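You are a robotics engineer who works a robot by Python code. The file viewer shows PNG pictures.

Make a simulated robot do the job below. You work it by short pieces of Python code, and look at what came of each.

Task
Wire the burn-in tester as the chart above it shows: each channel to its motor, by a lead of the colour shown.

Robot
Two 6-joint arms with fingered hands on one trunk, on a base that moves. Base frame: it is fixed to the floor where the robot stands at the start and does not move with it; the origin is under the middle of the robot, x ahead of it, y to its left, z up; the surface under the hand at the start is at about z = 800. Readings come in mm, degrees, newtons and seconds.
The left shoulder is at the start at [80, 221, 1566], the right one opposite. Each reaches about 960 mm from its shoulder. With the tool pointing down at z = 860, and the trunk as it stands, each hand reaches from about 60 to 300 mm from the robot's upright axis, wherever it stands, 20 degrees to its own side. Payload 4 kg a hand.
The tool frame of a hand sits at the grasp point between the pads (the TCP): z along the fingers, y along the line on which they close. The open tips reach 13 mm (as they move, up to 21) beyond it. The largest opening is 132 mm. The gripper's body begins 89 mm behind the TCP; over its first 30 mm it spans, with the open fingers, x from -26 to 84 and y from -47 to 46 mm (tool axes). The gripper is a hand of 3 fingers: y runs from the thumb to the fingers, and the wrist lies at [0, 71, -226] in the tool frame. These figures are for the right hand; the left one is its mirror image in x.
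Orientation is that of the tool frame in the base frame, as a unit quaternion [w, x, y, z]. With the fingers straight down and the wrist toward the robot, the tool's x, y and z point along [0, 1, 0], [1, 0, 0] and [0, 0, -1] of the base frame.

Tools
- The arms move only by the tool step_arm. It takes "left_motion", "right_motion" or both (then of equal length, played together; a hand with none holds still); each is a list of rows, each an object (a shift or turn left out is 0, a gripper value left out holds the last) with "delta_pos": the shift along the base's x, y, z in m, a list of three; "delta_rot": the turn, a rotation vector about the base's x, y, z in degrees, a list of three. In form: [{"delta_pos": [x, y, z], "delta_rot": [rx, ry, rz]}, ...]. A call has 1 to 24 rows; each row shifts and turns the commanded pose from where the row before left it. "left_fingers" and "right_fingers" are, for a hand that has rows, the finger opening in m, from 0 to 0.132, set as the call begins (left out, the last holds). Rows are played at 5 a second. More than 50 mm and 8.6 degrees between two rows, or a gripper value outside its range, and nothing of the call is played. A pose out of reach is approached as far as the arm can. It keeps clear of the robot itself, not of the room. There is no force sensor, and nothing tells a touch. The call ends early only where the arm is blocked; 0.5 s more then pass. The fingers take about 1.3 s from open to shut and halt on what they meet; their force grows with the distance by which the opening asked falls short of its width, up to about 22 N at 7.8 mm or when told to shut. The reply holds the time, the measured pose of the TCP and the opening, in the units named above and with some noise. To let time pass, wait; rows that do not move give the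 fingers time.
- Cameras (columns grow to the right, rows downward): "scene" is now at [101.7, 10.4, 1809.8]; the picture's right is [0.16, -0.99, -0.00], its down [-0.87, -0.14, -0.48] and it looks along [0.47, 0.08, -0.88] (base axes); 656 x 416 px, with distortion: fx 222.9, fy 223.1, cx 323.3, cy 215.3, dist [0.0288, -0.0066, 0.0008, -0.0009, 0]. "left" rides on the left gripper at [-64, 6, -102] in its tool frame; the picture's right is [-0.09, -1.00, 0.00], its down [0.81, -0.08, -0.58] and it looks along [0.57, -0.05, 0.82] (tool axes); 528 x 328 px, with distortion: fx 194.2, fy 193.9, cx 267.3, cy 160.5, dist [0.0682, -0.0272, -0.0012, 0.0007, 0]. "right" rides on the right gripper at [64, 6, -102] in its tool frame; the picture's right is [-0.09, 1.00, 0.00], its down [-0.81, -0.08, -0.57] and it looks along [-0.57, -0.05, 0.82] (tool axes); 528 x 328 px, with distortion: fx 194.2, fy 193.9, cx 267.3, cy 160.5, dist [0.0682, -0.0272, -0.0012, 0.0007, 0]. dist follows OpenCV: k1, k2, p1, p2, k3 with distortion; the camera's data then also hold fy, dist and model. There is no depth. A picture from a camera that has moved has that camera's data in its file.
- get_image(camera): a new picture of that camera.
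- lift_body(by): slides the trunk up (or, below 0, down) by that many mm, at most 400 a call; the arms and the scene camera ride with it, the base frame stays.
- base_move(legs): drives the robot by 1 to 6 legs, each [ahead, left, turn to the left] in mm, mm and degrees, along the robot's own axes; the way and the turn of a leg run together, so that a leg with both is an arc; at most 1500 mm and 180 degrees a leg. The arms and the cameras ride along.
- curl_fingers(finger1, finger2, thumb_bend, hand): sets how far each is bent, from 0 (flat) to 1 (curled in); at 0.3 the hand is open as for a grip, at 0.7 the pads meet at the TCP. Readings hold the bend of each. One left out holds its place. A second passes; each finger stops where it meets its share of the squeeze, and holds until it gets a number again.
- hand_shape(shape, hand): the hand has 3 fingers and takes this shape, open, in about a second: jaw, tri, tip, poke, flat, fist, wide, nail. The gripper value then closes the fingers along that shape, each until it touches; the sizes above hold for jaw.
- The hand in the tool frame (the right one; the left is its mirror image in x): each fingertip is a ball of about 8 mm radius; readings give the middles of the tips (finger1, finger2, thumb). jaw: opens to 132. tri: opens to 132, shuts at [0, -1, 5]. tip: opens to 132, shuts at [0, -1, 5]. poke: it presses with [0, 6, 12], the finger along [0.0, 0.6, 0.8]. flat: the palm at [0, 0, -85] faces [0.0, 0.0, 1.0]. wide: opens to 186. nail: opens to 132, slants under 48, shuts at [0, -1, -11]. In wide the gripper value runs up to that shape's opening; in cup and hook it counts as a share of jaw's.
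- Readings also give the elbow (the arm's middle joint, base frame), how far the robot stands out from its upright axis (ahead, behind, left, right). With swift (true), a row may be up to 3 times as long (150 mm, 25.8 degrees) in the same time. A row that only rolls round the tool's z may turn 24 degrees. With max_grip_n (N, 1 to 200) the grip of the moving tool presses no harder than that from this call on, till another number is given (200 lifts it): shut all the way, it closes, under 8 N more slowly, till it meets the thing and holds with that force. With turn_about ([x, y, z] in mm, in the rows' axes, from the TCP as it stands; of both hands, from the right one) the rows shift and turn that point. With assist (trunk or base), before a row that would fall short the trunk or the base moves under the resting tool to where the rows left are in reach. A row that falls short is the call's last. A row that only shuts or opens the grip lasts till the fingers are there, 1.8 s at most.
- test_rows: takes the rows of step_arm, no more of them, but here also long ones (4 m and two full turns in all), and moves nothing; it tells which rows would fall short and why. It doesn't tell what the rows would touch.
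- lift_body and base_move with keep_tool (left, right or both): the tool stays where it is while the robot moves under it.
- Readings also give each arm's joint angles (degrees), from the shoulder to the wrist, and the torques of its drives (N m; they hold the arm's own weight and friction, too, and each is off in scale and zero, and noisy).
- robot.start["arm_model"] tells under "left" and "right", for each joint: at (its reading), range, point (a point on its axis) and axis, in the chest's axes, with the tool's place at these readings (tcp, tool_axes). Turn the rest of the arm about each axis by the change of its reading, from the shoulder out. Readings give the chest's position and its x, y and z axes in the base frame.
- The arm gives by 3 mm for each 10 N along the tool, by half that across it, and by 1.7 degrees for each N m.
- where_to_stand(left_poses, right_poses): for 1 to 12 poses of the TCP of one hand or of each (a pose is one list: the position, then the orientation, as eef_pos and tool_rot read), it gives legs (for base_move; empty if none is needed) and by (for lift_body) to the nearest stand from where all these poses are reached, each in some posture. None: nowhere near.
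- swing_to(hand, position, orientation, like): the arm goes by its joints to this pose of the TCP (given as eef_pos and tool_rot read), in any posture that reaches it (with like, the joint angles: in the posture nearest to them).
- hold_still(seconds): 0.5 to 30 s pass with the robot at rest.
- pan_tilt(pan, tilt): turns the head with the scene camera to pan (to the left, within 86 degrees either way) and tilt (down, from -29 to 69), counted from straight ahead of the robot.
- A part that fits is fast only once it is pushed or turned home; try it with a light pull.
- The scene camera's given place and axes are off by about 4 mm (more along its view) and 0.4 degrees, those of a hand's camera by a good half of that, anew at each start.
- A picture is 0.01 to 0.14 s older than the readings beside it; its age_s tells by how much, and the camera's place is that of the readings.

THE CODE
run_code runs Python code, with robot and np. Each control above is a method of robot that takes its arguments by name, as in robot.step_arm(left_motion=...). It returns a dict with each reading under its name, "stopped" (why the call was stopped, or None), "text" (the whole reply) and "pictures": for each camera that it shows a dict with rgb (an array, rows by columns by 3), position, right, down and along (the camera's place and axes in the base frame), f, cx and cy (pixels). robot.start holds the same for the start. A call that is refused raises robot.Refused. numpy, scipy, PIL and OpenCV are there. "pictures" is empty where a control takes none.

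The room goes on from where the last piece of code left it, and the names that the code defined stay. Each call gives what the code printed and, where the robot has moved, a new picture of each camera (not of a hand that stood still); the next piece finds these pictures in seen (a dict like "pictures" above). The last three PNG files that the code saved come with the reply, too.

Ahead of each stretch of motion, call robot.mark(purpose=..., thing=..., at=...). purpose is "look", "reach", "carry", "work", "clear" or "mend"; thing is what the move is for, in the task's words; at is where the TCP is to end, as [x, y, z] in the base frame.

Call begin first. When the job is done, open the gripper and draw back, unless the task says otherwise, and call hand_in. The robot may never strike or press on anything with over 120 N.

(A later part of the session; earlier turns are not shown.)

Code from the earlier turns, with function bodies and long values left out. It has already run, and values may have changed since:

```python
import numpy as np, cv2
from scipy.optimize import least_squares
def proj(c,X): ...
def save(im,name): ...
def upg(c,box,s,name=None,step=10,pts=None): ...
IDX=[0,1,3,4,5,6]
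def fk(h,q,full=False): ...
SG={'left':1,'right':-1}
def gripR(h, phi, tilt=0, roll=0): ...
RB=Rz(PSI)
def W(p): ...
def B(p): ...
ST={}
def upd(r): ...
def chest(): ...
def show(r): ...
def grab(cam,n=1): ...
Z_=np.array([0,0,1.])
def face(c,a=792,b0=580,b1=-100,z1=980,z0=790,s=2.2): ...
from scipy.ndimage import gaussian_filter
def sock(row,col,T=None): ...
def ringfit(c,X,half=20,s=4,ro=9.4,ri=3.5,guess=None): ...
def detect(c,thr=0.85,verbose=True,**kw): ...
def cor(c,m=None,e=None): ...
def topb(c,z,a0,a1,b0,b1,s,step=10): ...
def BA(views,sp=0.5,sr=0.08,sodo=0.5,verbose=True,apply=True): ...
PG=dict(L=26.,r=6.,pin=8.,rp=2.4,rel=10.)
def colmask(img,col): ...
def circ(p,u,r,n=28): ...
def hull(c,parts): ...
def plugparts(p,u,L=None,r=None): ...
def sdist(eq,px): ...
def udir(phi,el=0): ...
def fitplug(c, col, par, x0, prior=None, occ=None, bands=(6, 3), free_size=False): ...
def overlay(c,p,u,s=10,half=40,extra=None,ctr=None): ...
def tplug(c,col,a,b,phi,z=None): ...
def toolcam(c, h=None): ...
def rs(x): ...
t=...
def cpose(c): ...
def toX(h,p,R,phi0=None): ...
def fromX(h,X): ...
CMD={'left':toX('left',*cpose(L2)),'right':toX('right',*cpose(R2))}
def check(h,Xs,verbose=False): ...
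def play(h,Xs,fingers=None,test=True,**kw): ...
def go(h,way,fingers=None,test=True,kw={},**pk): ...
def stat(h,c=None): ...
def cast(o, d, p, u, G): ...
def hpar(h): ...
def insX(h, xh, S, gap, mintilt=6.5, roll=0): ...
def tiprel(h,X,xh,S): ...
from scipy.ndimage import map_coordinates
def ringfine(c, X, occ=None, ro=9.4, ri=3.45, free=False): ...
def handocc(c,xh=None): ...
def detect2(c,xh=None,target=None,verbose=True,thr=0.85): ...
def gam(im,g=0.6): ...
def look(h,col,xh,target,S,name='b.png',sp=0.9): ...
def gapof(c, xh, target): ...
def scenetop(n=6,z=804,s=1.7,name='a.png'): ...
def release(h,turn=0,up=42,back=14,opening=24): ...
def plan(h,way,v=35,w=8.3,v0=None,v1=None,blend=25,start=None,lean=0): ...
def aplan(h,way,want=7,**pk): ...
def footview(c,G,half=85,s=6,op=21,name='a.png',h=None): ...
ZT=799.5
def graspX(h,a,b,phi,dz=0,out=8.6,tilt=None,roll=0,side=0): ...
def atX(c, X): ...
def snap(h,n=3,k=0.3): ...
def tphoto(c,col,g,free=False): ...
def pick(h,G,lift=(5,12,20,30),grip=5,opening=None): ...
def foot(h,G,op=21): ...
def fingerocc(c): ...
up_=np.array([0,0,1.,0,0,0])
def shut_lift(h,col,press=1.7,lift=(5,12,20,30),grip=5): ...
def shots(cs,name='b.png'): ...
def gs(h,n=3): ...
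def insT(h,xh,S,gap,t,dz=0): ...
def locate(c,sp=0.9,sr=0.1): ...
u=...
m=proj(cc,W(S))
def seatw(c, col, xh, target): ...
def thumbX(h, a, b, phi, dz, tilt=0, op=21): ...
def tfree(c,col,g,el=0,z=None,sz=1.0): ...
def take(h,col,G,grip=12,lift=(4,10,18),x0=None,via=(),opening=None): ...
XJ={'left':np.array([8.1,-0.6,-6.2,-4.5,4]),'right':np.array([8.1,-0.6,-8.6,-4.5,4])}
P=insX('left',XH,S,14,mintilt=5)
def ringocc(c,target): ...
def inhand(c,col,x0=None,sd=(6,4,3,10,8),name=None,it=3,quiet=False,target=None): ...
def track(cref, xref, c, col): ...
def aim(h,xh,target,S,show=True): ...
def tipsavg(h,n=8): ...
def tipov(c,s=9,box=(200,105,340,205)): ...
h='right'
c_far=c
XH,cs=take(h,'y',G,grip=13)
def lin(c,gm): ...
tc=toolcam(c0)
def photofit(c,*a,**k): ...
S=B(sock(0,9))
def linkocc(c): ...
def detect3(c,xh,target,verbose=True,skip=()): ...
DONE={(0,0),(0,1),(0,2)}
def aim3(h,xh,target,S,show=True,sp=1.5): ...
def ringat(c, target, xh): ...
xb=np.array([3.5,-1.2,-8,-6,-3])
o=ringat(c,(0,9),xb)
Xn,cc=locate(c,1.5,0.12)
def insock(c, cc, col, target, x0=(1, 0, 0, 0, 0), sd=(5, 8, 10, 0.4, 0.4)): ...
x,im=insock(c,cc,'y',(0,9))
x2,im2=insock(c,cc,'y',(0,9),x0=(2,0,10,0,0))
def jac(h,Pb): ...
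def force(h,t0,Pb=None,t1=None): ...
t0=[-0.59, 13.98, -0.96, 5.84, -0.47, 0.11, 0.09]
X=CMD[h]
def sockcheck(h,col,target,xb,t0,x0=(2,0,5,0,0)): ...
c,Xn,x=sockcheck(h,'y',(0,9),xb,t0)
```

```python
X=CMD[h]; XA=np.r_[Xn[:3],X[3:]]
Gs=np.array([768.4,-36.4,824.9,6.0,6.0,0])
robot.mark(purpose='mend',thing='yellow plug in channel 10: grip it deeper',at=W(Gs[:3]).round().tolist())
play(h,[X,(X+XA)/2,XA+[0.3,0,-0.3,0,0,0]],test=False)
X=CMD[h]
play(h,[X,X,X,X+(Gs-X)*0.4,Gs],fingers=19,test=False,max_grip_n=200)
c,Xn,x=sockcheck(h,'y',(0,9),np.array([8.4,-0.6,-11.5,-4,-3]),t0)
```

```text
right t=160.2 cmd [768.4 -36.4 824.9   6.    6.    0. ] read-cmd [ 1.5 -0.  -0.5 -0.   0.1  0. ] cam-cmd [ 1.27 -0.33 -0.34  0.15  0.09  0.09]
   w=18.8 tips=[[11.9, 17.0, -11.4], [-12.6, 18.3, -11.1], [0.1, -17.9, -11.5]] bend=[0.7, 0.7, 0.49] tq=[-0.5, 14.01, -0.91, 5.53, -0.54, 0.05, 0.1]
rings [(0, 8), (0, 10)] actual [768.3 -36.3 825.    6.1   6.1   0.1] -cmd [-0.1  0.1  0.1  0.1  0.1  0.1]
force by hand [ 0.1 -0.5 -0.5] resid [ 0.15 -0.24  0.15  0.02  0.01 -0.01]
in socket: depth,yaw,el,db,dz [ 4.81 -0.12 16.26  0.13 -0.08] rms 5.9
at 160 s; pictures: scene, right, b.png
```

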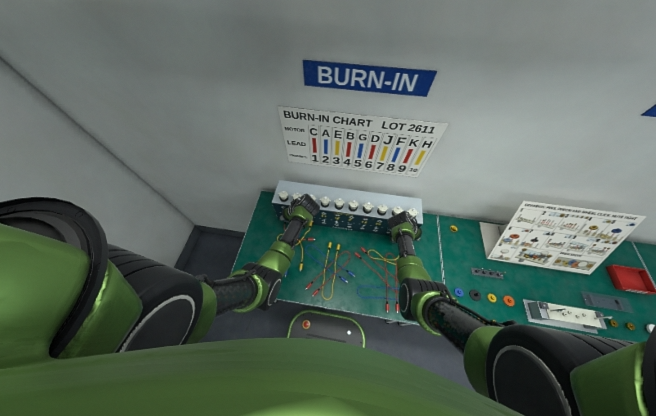

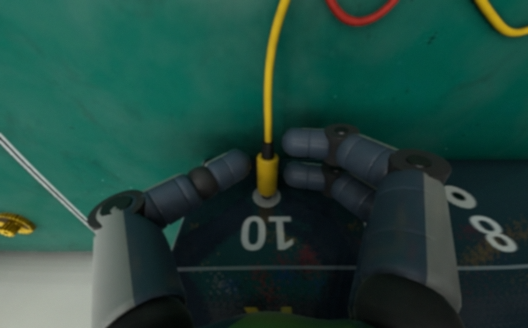

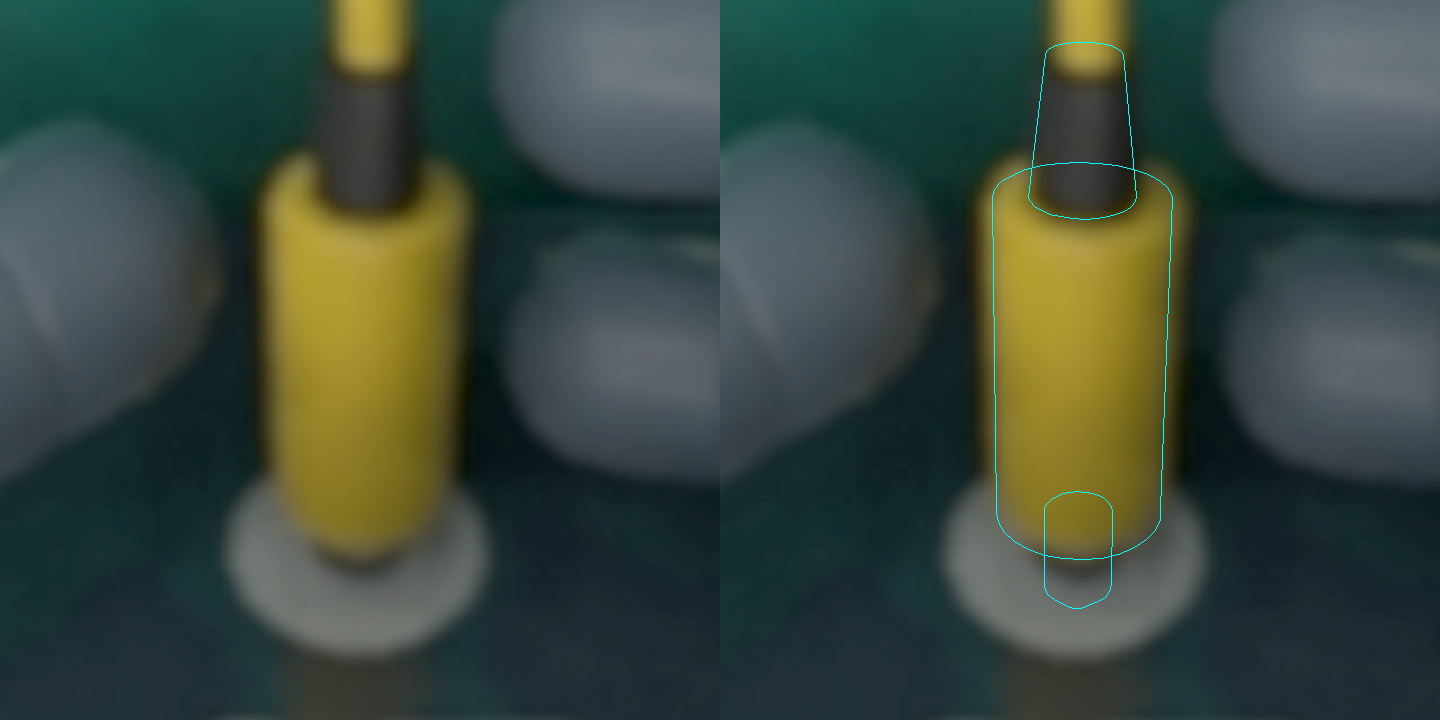

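```python
import matplotlib
def prof(c,u0,v0,v1,du=0.0):
    t=np.arange(v0,v1,0.1)
    P=np.mean([[map_coordinates(c['rgb'][...,k].astype(float),[t,u0+o+du*(t-v0)],order=3) for k in range(3)] for o in (-1,0,1)],0).T
    return t,P
def plotp(t,P,marks={}):
    im=np.full((420,1300,3),255,np.uint8); X=lambda v:int((v-t[0])/(t[-1]-t[0])*1280)+10
    for k,col in enumerate([(220,0,0),(0,160,0),(0,0,220)]):
        cv2.polylines(im,[np.c_[[X(v) for v in t],400-P[:,k]*1.9].astype(np.int32)],False,col,1)
    for v in range(int(t[0]),int(t[-1])+1):
        cv2.line(im,(X(v),400),(X(v),406 if v%5 else 414),(0,0,0),1)
        if v%5==0: cv2.putText(im,str(v),(X(v)+2,417),0,0.35,(0,0,0),1)
    for i,(k,v) in enumerate(marks.items()):
        cv2.line(im,(X(v),15),(X(v),400),(150,150,150),1); cv2.putText(im,k,(X(v)+2,12+12*(i%3)),0,0.4,(0,0,0),1)
    return im
def feats(cam,p,u,up):
    n=up-u*(up@u); n/=np.linalg.norm(n)
    F={'relend':p-u*22.5+n*3,'relbase':p-u*12.5+n*4,'rear':p-u*12.5+n*6,'front':p+u*12.5+n*6,'pin':p+u*20.5+n*2.5}
    return {k:proj(cam,v) for k,v in F.items()}
tc=toolcam(cs[0]); f0=feats(tc,*hpar(h)([8.0,-1.45,-7.7,-2.8,3.0]),np.array([0,0,-1.]))
t,P=prof(cs[0],f0['relend'][0],128,205,(f0['front'][0]-f0['relend'][0])/(f0['front'][1]-f0['relend'][1])*0.8); i1=plotp(t,P,{k:v[1] for k,v in f0.items()})
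Xn,cc=locate(c,1.5,0.12); u=udir(0,0)
f1=feats(cc,W(S+u*(2.5-20.5)),RB@u,Z_); m={k:v[1] for k,v in f1.items()}; m['hole']=proj(cc,sock(0,9)+Z_*3.2)[1]; m['ring']=proj(cc,sock(0,9)+Z_*9.25)[1]
t,P=prof(c,f1['relend'][0],135,212,(f1['front'][0]-f1['relend'][0])/(f1['front'][1]-f1['relend'][1])*0.8); i2=plotp(t,P,m)
save(np.vstack([i1,i2]),'a.png')
for d_,e_ in ((2.5,0),(3.5,0),(2.5,5)):
    u=udir(0,e_); print(d_,e_,{k:round(v[1],2) for k,v in feats(cc,W(S+u*(d_-20.5)),RB@u,Z_).items()})
```

```text
Traceback (most recent call last):
  File "code109", line 1, in <module>
    import matplotlib
ModuleNotFoundError: No module named 'matplotlib'
at 160 s; pictures: none, as the robot has not moved
```

```python
def prof(c,u0,v0,v1,du=0.0):
    t=np.arange(v0,v1,0.1)
    P=np.mean([[map_coordinates(c['rgb'][...,k].astype(float),[t,u0+o+du*(t-v0)],order=3) for k in range(3)] for o in (-1,0,1)],0).T
    return t,P
def plotp(t,P,marks={}):
    im=np.full((420,1300,3),255,np.uint8); X=lambda v:int((v-t[0])/(t[-1]-t[0])*1280)+10
    for k,col in enumerate([(220,0,0),(0,160,0),(0,0,220)]):
        cv2.polylines(im,[np.c_[[X(v) for v in t],400-P[:,k]*1.9].astype(np.int32)],False,col,1)
    for v in range(int(t[0]),int(t[-1])+1):
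        cv2.line(im,(X(v),400),(X(v),406 if v%5 else 414),(0,0,0),1)
        if v%5==0: cv2.putText(im,str(v),(X(v)+2,417),0,0.35,(0,0,0),1)
    for i,(k,v) in enumerate(marks.items()):
        cv2.line(im,(X(v),15),(X(v),400),(150,150,150),1); cv2.putText(im,k,(X(v)+2,12+12*(i%3)),0,0.4,(0,0,0),1)
    return im
def feats(cam,p,u,up):
    n=up-u*(up@u); n/=np.linalg.norm(n)
    F={'relend':p-u*22.5+n*3,'relbase':p-u*12.5+n*4,'rear':p-u*12.5+n*6,'front':p+u*12.5+n*6,'pin':p+u*20.5+n*2.5}
    return {k:proj(cam,v) for k,v in F.items()}
tc=toolcam(cs[0]); f0=feats(tc,*hpar(h)([8.0,-1.45,-7.7,-2.8,3.0]),np.array([0,0,-1.]))
t,P=prof(cs[0],f0['relend'][0],128,205,(f0['front'][0]-f0['relend'][0])/(f0['front'][1]-f0['relend'][1])*0.8); i1=plotp(t,P,{k:v[1] for k,v in f0.items()})
Xn,cc=locate(c,1.5,0.12); u=udir(0,0)
f1=feats(cc,W(S+u*(2.5-20.5)),RB@u,Z_); m={k:v[1] for k,v in f1.items()}; m['hole']=proj(cc,sock(0,9)+Z_*3.2)[1]; m['ring']=proj(cc,sock(0,9)+Z_*9.25)[1]
t,P=prof(c,f1['relend'][0],135,212,(f1['front'][0]-f1['relend'][0])/(f1['front'][1]-f1['relend'][1])*0.8); i2=plotp(t,P,m)
save(np.vstack([i1,i2]),'a.png')
for d_,e_ in ((2.5,0),(3.5,0),(2.5,5)):
    u=udir(0,e_); print(d_,e_,{k:round(v[1],2) for k,v in feats(cc,W(S+u*(d_-20.5)),RB@u,Z_).items()})
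```

```text
2.5 0 {'relend': np.float64(150.03), 'relbase': np.float64(165.65), 'rear': np.float64(168.18), 'front': np.float64(197.49), 'pin': np.float64(200.86)}
3.5 0 {'relend': np.float64(151.55), 'relbase': np.float64(167.0), 'rear': np.float64(169.53), 'front': np.float64(198.5), 'pin': np.float64(201.8)}
2.5 5 {'relend': np.float64(145.72), 'relbase': np.float64(162.07), 'rear': np.float64(164.26), 'front': np.float64(196.33), 'pin': np.float64(200.91)}
at 160 s; pictures: a.png
```

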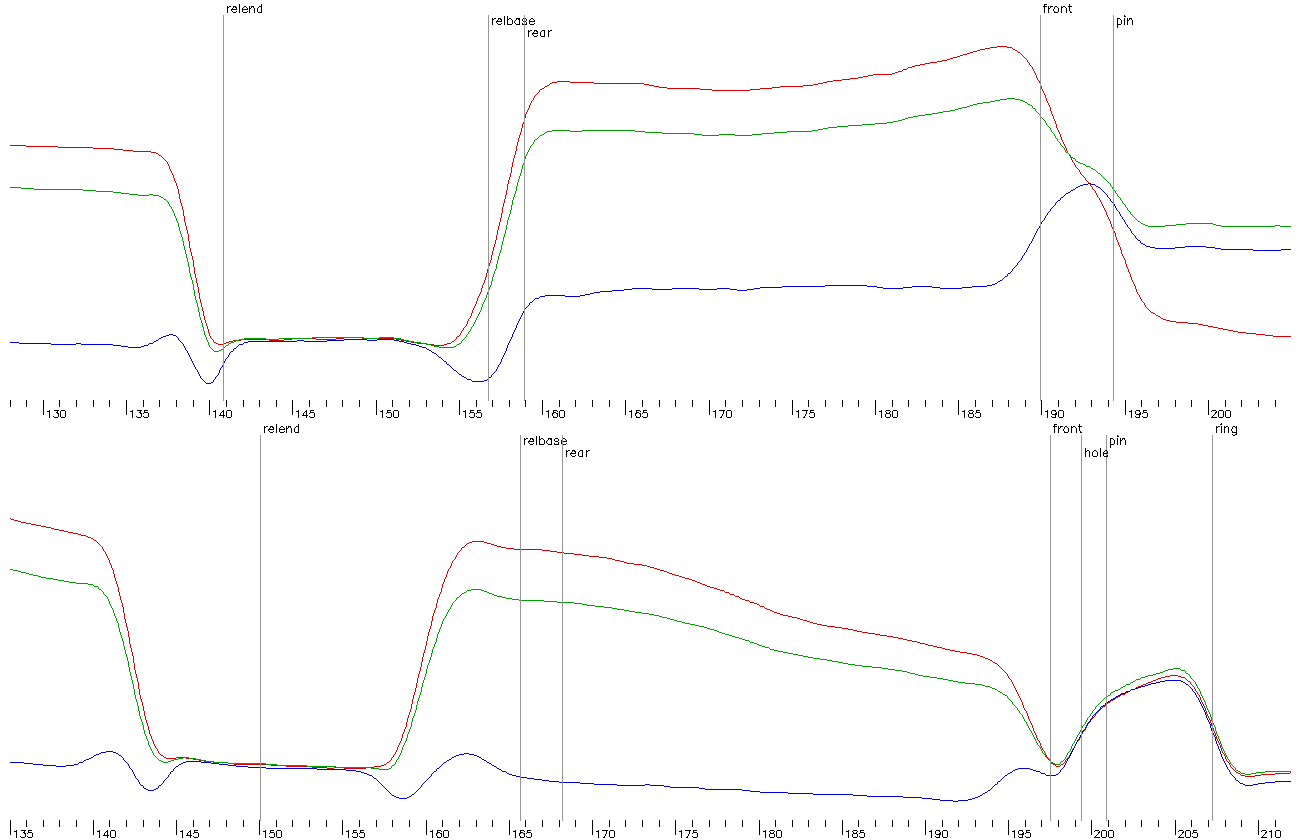

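```python
X=CMD[h]
play(h,[X,X+[-1.2,0,0.4,0,0,0]],test=False)
upd(robot.step_arm(right_motion=[{'delta_pos':[0,0,0]}],right_fingers=0.0,max_grip_n=15))
xb=np.array([8.4,-1.5,-11.7,-6,0.5])
c,Xn,x=sockcheck(h,'y',(0,9),xb,t0)
```

```text
right t=161.9 cmd [767.2 -36.4 825.3   6.    6.    0. ] read-cmd [ 1.7 -1.5 -1.9  0.1  0.2  0. ] cam-cmd [ 0.6  -0.86 -0.33  0.26  0.1   0.08]
   w=5.6 tips=[[11.5, 11.6, -11.6], [-11.9, 10.4, -11.5], [-0.1, -10.9, -11.5]] bend=[0.73, 0.73, 0.56] tq=[-0.82, 13.26, -0.99, 6.54, -0.42, 0.05, 0.11]
rings [(0, 8), (0, 10)] actual [768.  -37.  824.6   6.2   6.1   0.1] -cmd [ 0.8 -0.6 -0.7  0.2  0.1  0.1]
force by hand [-0.8  0.7  1.8] resid [-0.05  1.06 -0.33 -0.03  0.02 -0.04]
in socket: depth,yaw,el,db,dz [ 3.73  1.11 10.94  0.18 -0.06] rms 5.7
at 162 s; pictures: scene, right, b.png
```

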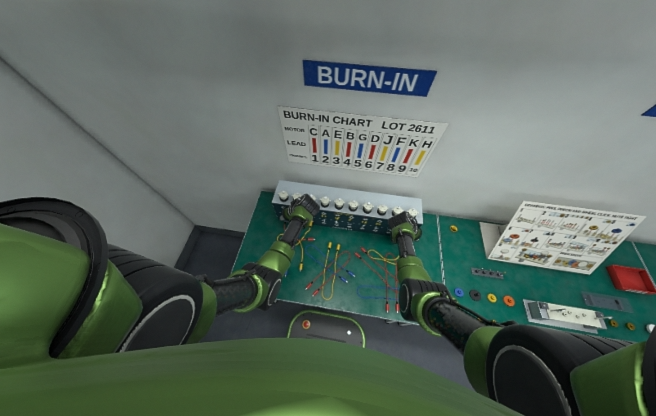

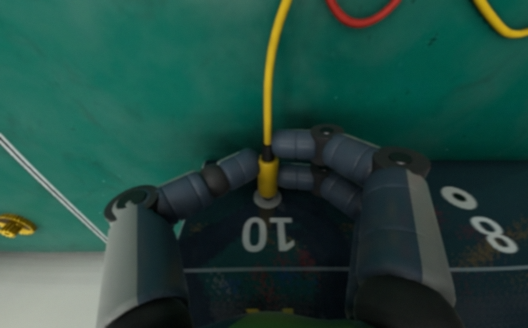

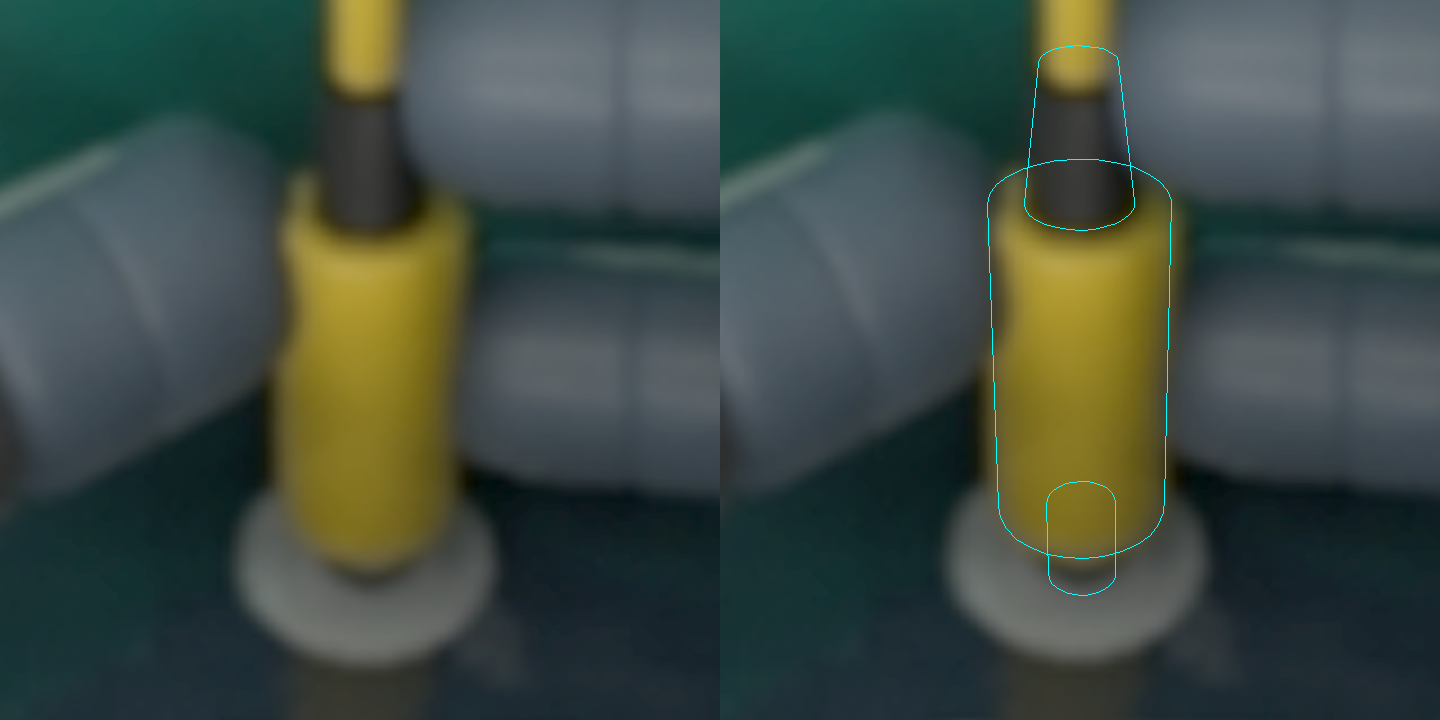

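```python
def chroma(P,col): return {'r':P[:,0]-(P[:,1]+P[:,2])/2,'y':(P[:,0]+P[:,1])/2-P[:,2],'b':P[:,2]-P[:,0]}[col]
def edges(c,cam,col,p,u,up,show=None):
    f=feats(cam,p,u,up); du=(f['front'][0]-f['relend'][0])/(f['front'][1]-f['relend'][1])
    v0=f['relend'][1]-13; t,P=prof(c,f['relend'][0]-13*du,v0,f['front'][1]+14,du)
    k={'r':0,'y':0,'b':2}[col]; L=P[:,k]; ch=chroma(P,col)
    sm=gaussian_filter(L,25); i=int(np.argmin(np.where((t>f['relend'][1]-3)&(t<f['relbase'][1]+3),sm,999))); lo=L[i]
    def cross(y,i,step,lev):
        j=i
        while 0<j<len(y)-1 and (y[j]-lev)*(y[i]-lev)>0: j+=step
        return j
    def edge(i,step):
        j=cross(L,i,step,lo+15); hi=L[np.clip(j+step*35,0,len(L)-1)]; return cross(L,i,step,(lo+hi)/2)
    a=edge(i,-1); b=edge(i,1)
    ib=b+150; g=np.gradient(gaussian_filter(ch,5)); j=ib+int(np.argmin(g[ib:])); hi=ch[j-30]; l2=max(ch[min(j+30,len(ch)-1)],-10); fr=cross(ch,j-30,1,(hi+l2)/2)
    o=np.array([t[a],t[b],t[fr]])
    if show: save(plotp(t,P,dict(zip('abf',o))),show)
    return o,np.array([f['relend'][1],f['relbase'][1],f['front'][1]])
o,m=edges(cs[0],toolcam(cs[0]),'y',*hpar(h)([8.0,-1.45,-7.7,-2.8,3.0]),np.array([0,0,-1.])); print('mat',o,o-m)
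EB={'right':o-m,'left':np.zeros(3)}
def depthel(c,cc,col,target,yaw=0,d0=3,show=None):
    S=B(sock(*target))
    def mod(x):
        u=udir(yaw,x[1]); f=feats(cc,W(S+u*(x[0]-20.5)),RB@u,Z_); return np.array([f['relend'][1],f['relbase'][1],f['front'][1]])
    u=udir(yaw,1); o,_=edges(c,cc,col,W(S+u*(d0-20.5)),RB@u,Z_,show); o=o-EB[c['name']]
    f=least_squares(lambda x:mod(x)-o,[d0,0]); print('edges: depth %.1f el %.1f'%tuple(f.x),'resid',f.fun.round(2)); return f.x
Xn,cc=locate(c,1.5,0.12); depthel(c,cc,'y',(0,9),1,2,show='a.png')
```

```text
mat [138.75 157.55 190.25] [-2.1   0.78  0.35]
edges: depth 1.8 el 4.5 resid [-0.7   0.86 -0.1 ]
at 162 s; pictures: a.png
```

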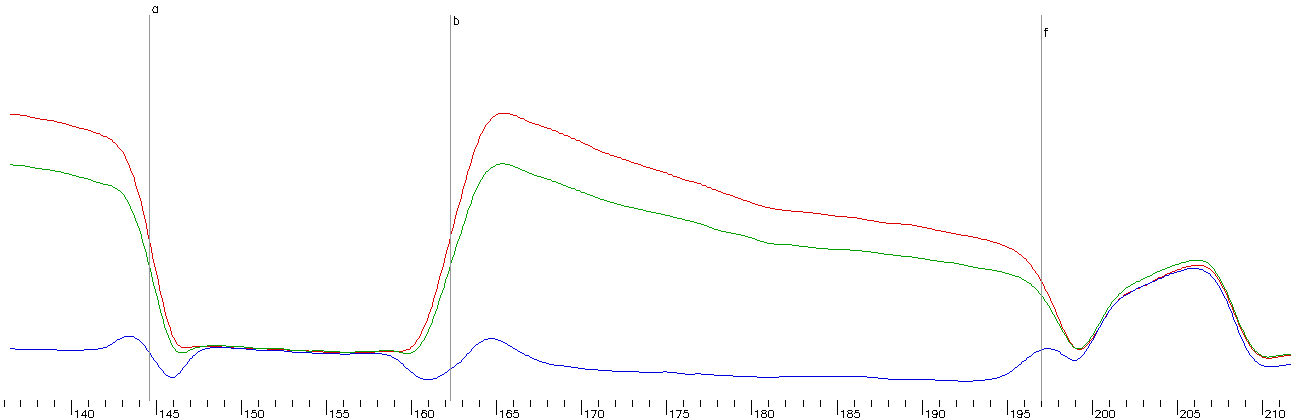

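```python
EB['right']=np.array([-1.4,0.1,0.35])
X=CMD[h].copy()
robot.mark(purpose='work',thing='yellow plug into channel 10',at=W(X[:3]+[7,0,2]).round().tolist())
play(h,[X]+[X+[da,db,dz,0,0,0] for da,db,dz in ((0.5,0.3,1.9),(2.5,0.5,2.5),(5,0.8,3.2),(7.5,1.0,3.5))],test=False)
def sockcheck(h,col,target,xb,t0,d0=4):
    c=gs(h,6); o=ringat(c,target,xb); detect3(c,xb,target,verbose=False)
    if o is not None and not any((r,k)==target for r,k,_ in c['det']): c['det'].append((*target,o[0]))
    Xn,cc=locate(c,1.5,0.12); print('rings',[(r,k+1) for r,k,_ in c['det']],'actual',Xn.round(1),'-cmd',(Xn-CMD[h]).round(1))
    F=force(h,t0,B(sock(*target)))
    try: x=depthel(c,cc,col,target,0,d0)
    except Exception as e: x=None; print('edges failed',e)
    m=proj(toolcam(c),hpar(h)(XJ[h])[0]); save(gam(upg(c,(m[0]-50,m[1]-42,m[0]+50,m[1]+53),8,step=0),0.65),'b.png')
    return c,Xn,x
c,Xn,x=sockcheck(h,'y',(0,9),xb,t0)
```

```text
right t=163.3 cmd [774.7 -35.4 828.8   6.    6.    0. ] read-cmd [-1.3 -2.4 -2.4 -0.  -0.1  0. ] cam-cmd [-0.92 -0.72 -1.39  0.22 -0.18  0.04]
   w=5.7 tips=[[11.6, 9.3, -11.8], [-11.9, 10.4, -11.5], [-0.1, -10.9, -11.5]] bend=[0.74, 0.73, 0.56] tq=[-1.64, 19.93, -0.92, 8.86, -0.52, 1.41, 0.68]
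rings [(0, 8), (0, 10)] actual [772.4 -36.4 826.9   6.1   5.8   0.2] -cmd [-2.3 -1.  -1.9  0.1 -0.2  0.2]
force by hand [5.9 1.4 2.5] resid [ 0.   -0.39  0.12 -0.03  0.05 -0.04]
edges: depth 5.7 el -0.9 resid [-0.17  0.22 -0.04]
at 163 s; pictures: scene, right, b.png
```

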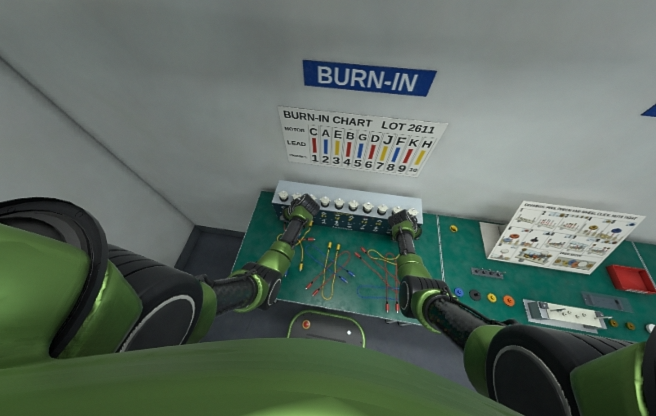

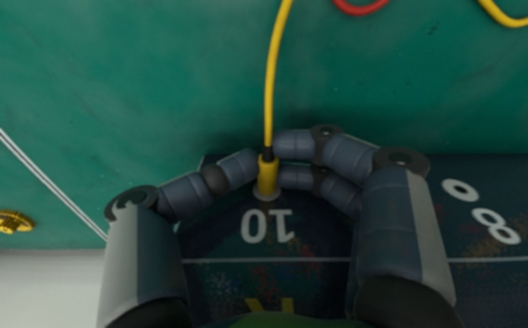

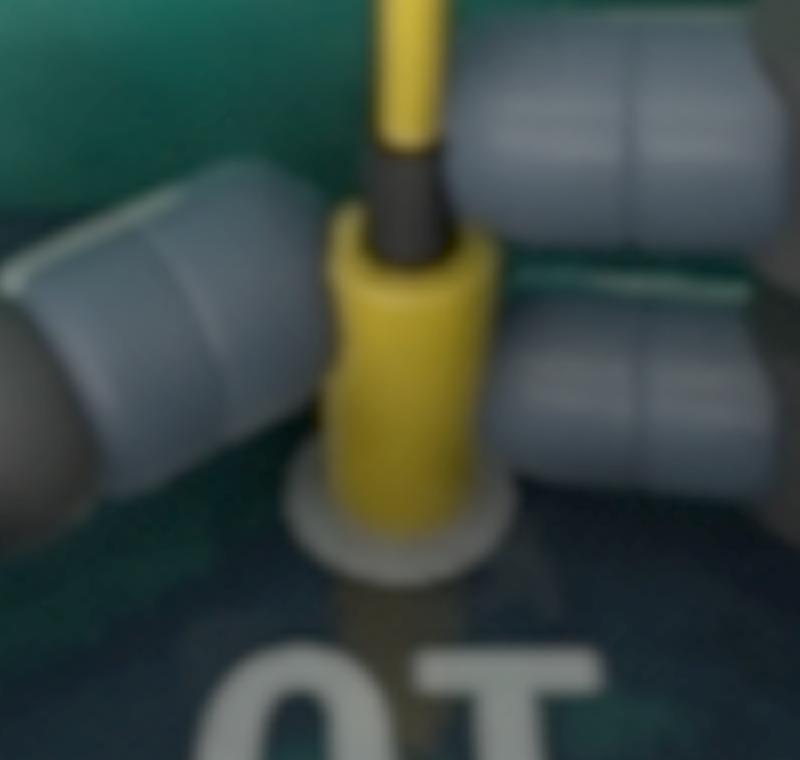

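```python
X=CMD[h].copy()
play(h,[X,X+[3,0,0,0,0,0],X+[5.6,0.1,0.6,0,0,0]],test=False)
c,Xn,x=sockcheck(h,'y',(0,9),xb,t0,8); xb,im=inhand(c,'y',xb,target=(0,9)); seatw(c,'y',xb,(0,9))
```

```text
right t=164.2 cmd [780.3 -35.3 829.4   6.    6.    0. ] read-cmd [-5.4 -1.2 -2.6  0.  -0.4  0.1] cam-cmd [-5.02 -1.13 -2.25  0.07 -0.38  0.05]
   w=5.7 tips=[[11.6, 9.3, -11.8], [-11.9, 10.4, -11.5], [0.0, -11.0, -13.1]] bend=[0.74, 0.73, 0.56] tq=[-2.32, 23.96, -0.9, 10.77, -0.78, 2.49, 1.19]
rings [(0, 8), (0, 10)] actual [774.  -36.5 826.7   6.    5.6   0.2] -cmd [-6.3 -1.2 -2.7 -0.  -0.4  0.2]
force by hand [11.7  1.2  2.3] resid [ 0.44 -0.31  0.34  0.03  0.07 -0.08]
edges: depth 6.7 el -1.1 resid [-0.11  0.14 -0.03]
inhand [  8.86  -0.3  -11.07  -6.91   1.01] rms 4.6
ring shows 3.76 mm
at 164 s; pictures: scene, b.png
```

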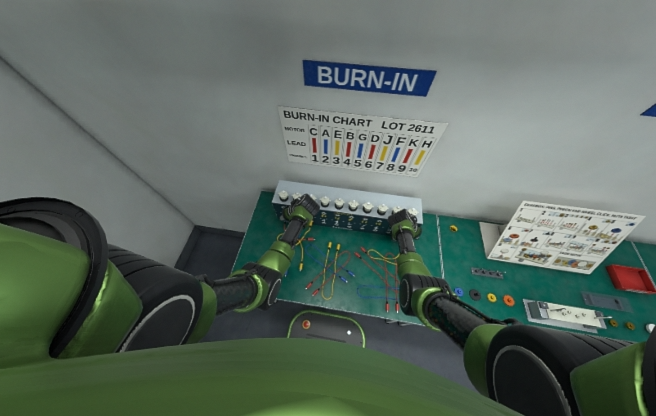

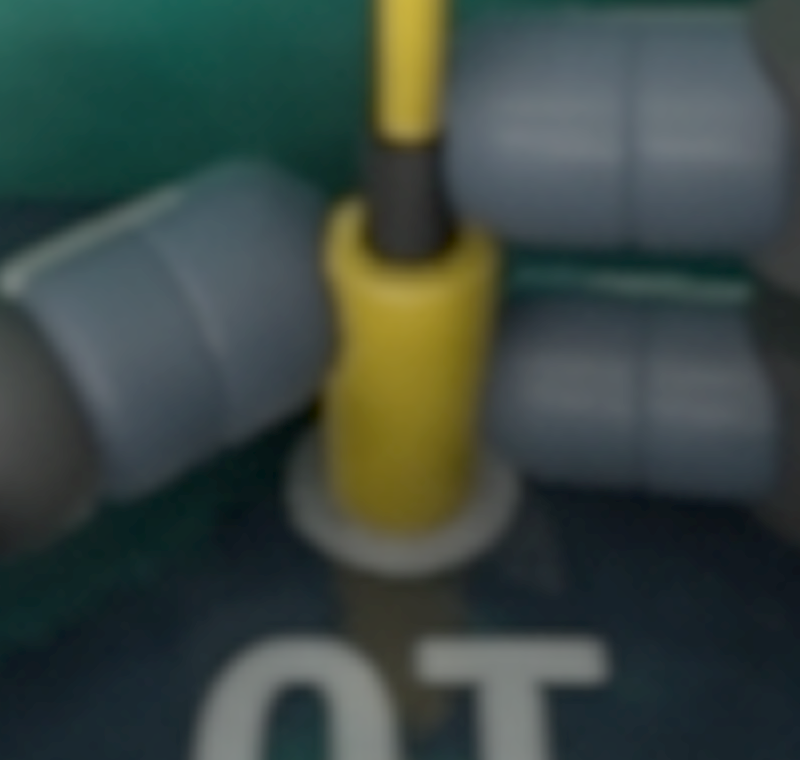

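```python
X=CMD[h].copy()
play(h,[X,X+[1.8,0,0.2,0,0,0]],test=False)
c,Xn,x=sockcheck(h,'y',(0,9),xb,t0,8); seatw(c,'y',xb,(0,9))
def pull(h,col,target,xb,t0,Xn,d=3.0):
    XP=CMD[h].copy(); XP[0]=Xn[0]-d; XP[1]=Xn[1]; XP[2]=Xn[2]-0.6
    robot.mark(purpose='work',thing='light pull on the plug',at=W(XP[:3]).round().tolist())
    play(h,[CMD[h],(CMD[h]+XP)/2,XP],test=False)
    c,Xn,x=sockcheck(h,col,target,xb,t0,8); xb2,_=inhand(c,col,xb,target=target); seatw(c,col,xb2,target); return c,Xn
c,Xn=pull(h,'y',(0,9),xb,t0,Xn)
```

```text
right t=164.5 cmd [782.1 -35.3 829.6   6.    6.    0. ] read-cmd [-7.  -1.2 -2.9  0.  -0.4  0.1] cam-cmd [-6.6  -1.17 -2.55  0.07 -0.38  0.05]
   w=5.7 tips=[[11.6, 9.3, -11.8], [-11.9, 10.4, -11.5], [0.0, -11.0, -13.1]] bend=[0.74, 0.73, 0.56] tq=[-2.0, 25.16, -0.82, 11.39, -0.69, 2.7, 1.28]
rings [(0, 8), (0, 10)] actual [774.2 -36.5 826.6   5.9   5.6   0.2] -cmd [-7.9 -1.2 -3.  -0.1 -0.4  0.2]
force by hand [12.7  1.5  2.5] resid [-0.06 -0.68  0.18 -0.06  0.09 -0.08]
edges: depth 6.5 el -1.4 resid [-0.12  0.16 -0.03]
ring shows 3.68 mm
right t=165.2 cmd [771.2 -36.5 826.    6.    6.    0. ] read-cmd [ 2.8 -0.4 -0.2  0.1  0.1  0.1] cam-cmd [ 3.82 -0.45  0.45  0.19  0.06  0.11]
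   w=5.7 tips=[[11.6, 9.3, -11.8], [-11.9, 10.4, -11.5], [0.0, -11.0, -13.1]] bend=[0.74, 0.73, 0.56] tq=[-0.47, 14.87, -0.9, 6.79, -0.41, 0.29, 0.19]
rings [(0, 8), (0, 10)] actual [773.5 -36.7 826.1   6.1   6.1   0.3] -cmd [ 2.3 -0.2  0.2  0.1  0.1  0.3]
force by hand [0.7 0.4 1.2] resid [-0.38  0.2  -0.26 -0.07  0.02 -0.02]
edges: depth 6.7 el -0.5 resid [-0.25  0.33 -0.06]
inhand [  9.6   -0.09 -10.94  -6.43   1.06] rms 4.1
ring shows 3.71 mm
at 165 s; pictures: scene, b.png
```

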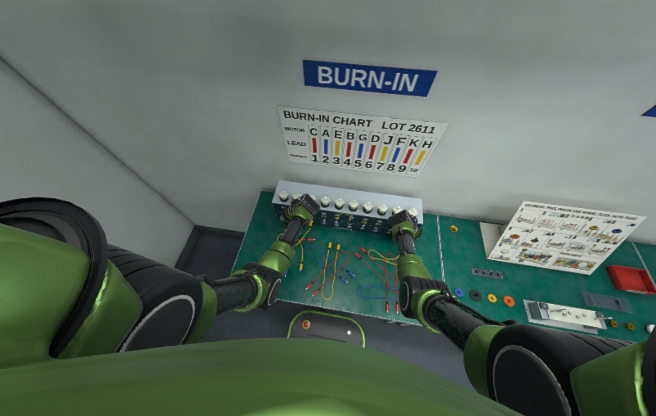

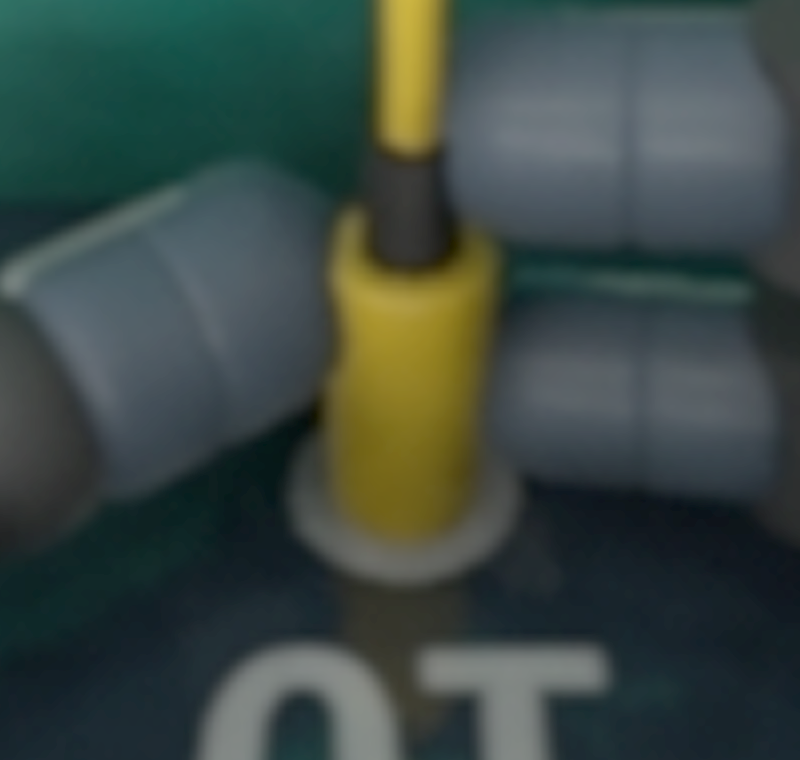

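```python
X=CMD[h].copy()
play(h,[X,X+[-2.6,0,-0.3,0,0,0]],test=False)
c,Xn,x=sockcheck(h,'y',(0,9),xb,t0,8); w_=seatw(c,'y',xb,(0,9))
_,cc=locate(c,1.5,0.12); u=udir(0,0); o,m=edges(c,cc,'y',W(S+u*(8-20.5)),RB@u,Z_); print('seated bias',o-m)
def letgo(h,Xn,end=(-14,0,42,0,0,0),opening=21):
    X=CMD[h].copy(); Y=X.copy(); Y[0]=Xn[0]-0.5; Y[2]=Xn[2]; e=np.array(end,float)
    robot.mark(purpose='clear',thing='plug in its socket',at=W(Y[:3]+e[:3]).round().tolist())
    play(h,[X,(X+Y)/2,Y,Y+[-1,0,6,0,0,0],Y+[-3,0,17,0,0,0],Y+e*[.5,.3,.7,.4,.4,.4],Y+e],fingers=opening,test=False,max_grip_n=200)
if w_<4.1:
    DONE.add((0,9)); letgo(h,Xn,(-22,0,48,-10,0,0))
    c=snap(h); cs_=scenetop()
```

```text
right t=165.7 cmd [768.6 -36.5 825.7   6.    6.    0. ] read-cmd [ 5.6 -1.4  0.9  0.1  0.1  0.1] cam-cmd [ 5.42 -1.89  0.09  0.15  0.07  0.01]
   w=5.7 tips=[[11.6, 9.3, -11.8], [-11.9, 10.4, -11.5], [0.0, -11.0, -13.1]] bend=[0.74, 0.73, 0.56] tq=[-0.88, 10.34, -0.83, 4.97, -0.25, -0.81, -0.36]
rings [(0, 8), (0, 10)] actual [772.8 -36.7 826.5   6.1   6.1   0.2] -cmd [ 4.2 -0.2  0.9  0.1  0.1  0.2]
force by hand [-5.8  1.4  2.9] resid [-0.05  0.86 -0.28  0.01 -0.03  0.02]
edges: depth 6.7 el -0.8 resid [-0.2   0.27 -0.05]
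ring shows 3.74 mm
seated bias [-2.5  -1.38 -0.81]
right t=167.4 cmd [750.3 -36.5 874.5  -4.    6.    0. ] read-cmd [ 2.2  0.1 -0.1  0.1  0.2 -0. ] cam-cmd [ 2.83 -0.89 -0.52  0.01  0.11 -0.07]
   w=21.7 tips=[[12.3, 18.4, -10.9], [-11.6, 19.5, -9.7], [-0.4, -19.9, -12.1]] bend=[0.69, 0.69, 0.48] tq=[-1.14, 12.13, -0.75, 6.52, -0.37, -0.07, 0.04]
at 167 s; pictures: scene, right, b.png, a.png
```

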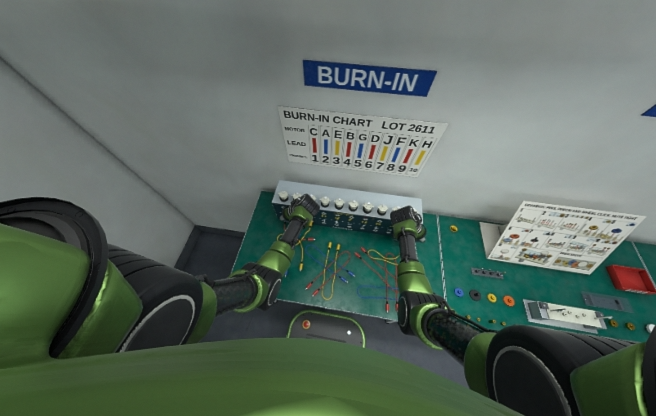

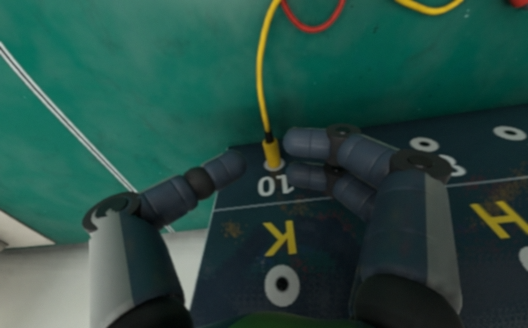

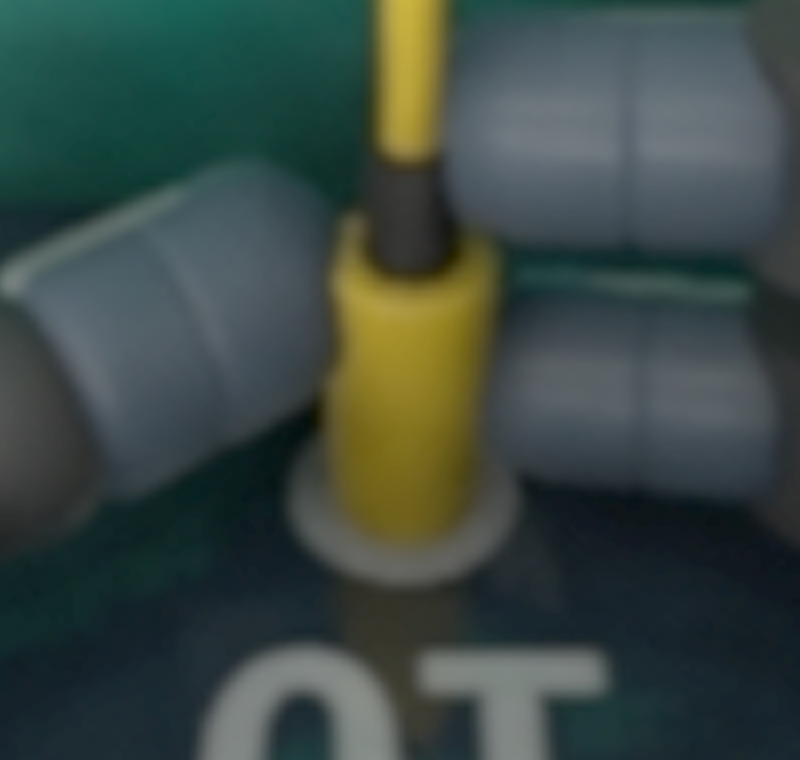

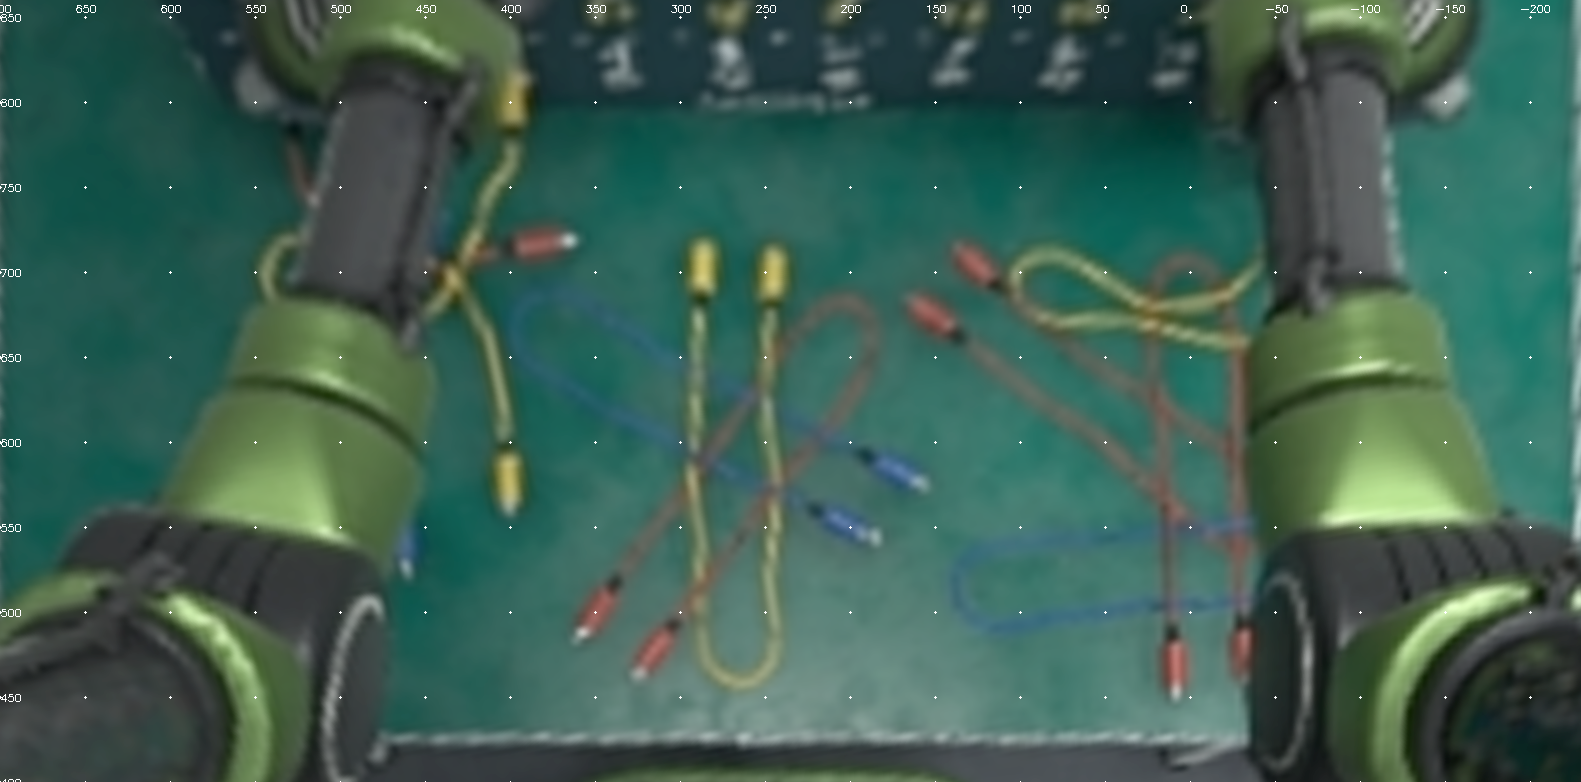

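```python
EB['right']=np.array([-2.5,-1.38,-0.81])
gB,im=tphoto(c_far,'b',[555,-90,-85]); gB2,im2=tphoto(c_far,'b',[513,-98,-85])
save(np.hstack([im,im2]),'b.png')
def GX(h,g,tilt=3.5,dz=-2.3,out=8.3,rho=4.0,dyaw=2.5):
    # grasp pose; the hand rolls a little toward the thumb so that all three tips stand on the mat
    G=graspX(h,g[0],g[1],g[2]-dyaw*SG[h],dz=dz,out=out,tilt=tilt,roll=-SG[h]*rho); G[2]-=np.sin(np.radians(rho))*11; return G
G=GX(h,gB); print(G)
for nm,v in (('f1',[12,10,-10.9]),('f2',[-12,10,-10.9]),('th',[0,-12.5,-12.9]),('f1o',[12,18,-10.8]),('tho',[0,-18.6,-12.1])):
    print(nm,(G[:3]+gripR(h,*G[3:])@np.array(v))[2]-ZT-(8.7 if 'th' in nm else 7.7))
H=G+up_*24
Xs=aplan(h,[[690,-55,872,-25,5,1],[585,-82,850,-70,4,3],H],v=38,blend=40); print(Xs.round(0))
```

```text
on mat [551.02 -88.6  -83.79 805.46  -1.3 ] rms 4.8 sil [551.27 -88.75 -83.54]
on mat [511.2  -93.05 -85.   805.53   1.23] rms 6.2 sil [511.31 -93.15 -85.34]
[551.18 -80.83 794.35 -81.29   3.5    4.  ]
f1 -2.0274070377435693
f2 -0.5658111570834992
th -1.8747229722183185
f1o -1.568925587012541
tho -3.0968001758327084
plan rows 11 lean 0 margin 8.3
[[751. -37. 874.  -4.   6.  -0.]
 [731. -43. 874. -11.   6.   0.]
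 [709. -49. 873. -18.   5.   1.]
 [689. -55. 870. -26.   5.   1.]
 [670. -60. 868. -34.   5.   1.]
 [652. -65. 864. -41.   5.   2.]
 [634. -69. 860. -49.   4.   2.]
 [617. -74. 857. -56.   4.   2.]
 [598. -78. 851. -64.   4.   3.]
 [579. -81. 843. -72.   4.   3.]
 [562. -81. 829. -78.   4.   4.]
 [551. -81. 818. -81.   4.   4.]]
at 167 s; pictures: b.png
```

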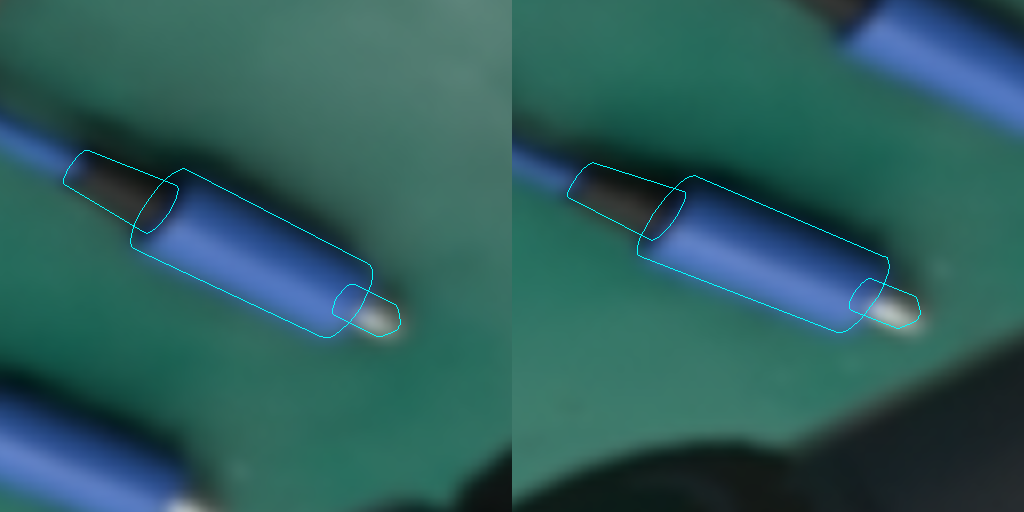

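```python
robot.mark(purpose='reach',thing='blue lead, plug for channel 8',at=W(G[:3]).round().tolist())
play(h,Xs,fingers=20)
c=snap(h,5)
g,im=tfree(c,'b',gB[:3]); save(im,'b.png')
G=GX(h,g); print(G); footview(c,G)
```

```text
right t=170.2 cmd [551.2 -80.8 818.4 -81.3   3.5   4. ] read-cmd [ 2.  -0.3  0.8  0.1  0.   0.2] cam-cmd [ 1.26 -1.62  1.22  0.2   0.04  0.16]
   w=20.4 tips=[[12.3, 18.4, -10.9], [-11.5, 17.8, -10.7], [-0.2, -18.7, -11.9]] bend=[0.69, 0.7, 0.48] tq=[-0.54, 5.85, -0.96, 5.73, -0.11, -0.27, 0.1]
on mat [552.92 -88.19 -86.    -3.59  -0.08] z 806.1 rms 2.2
[553.38 -80.43 794.35 -83.5    3.5    4.  ]
at 170 s; pictures: scene, right, b.png, a.png
```

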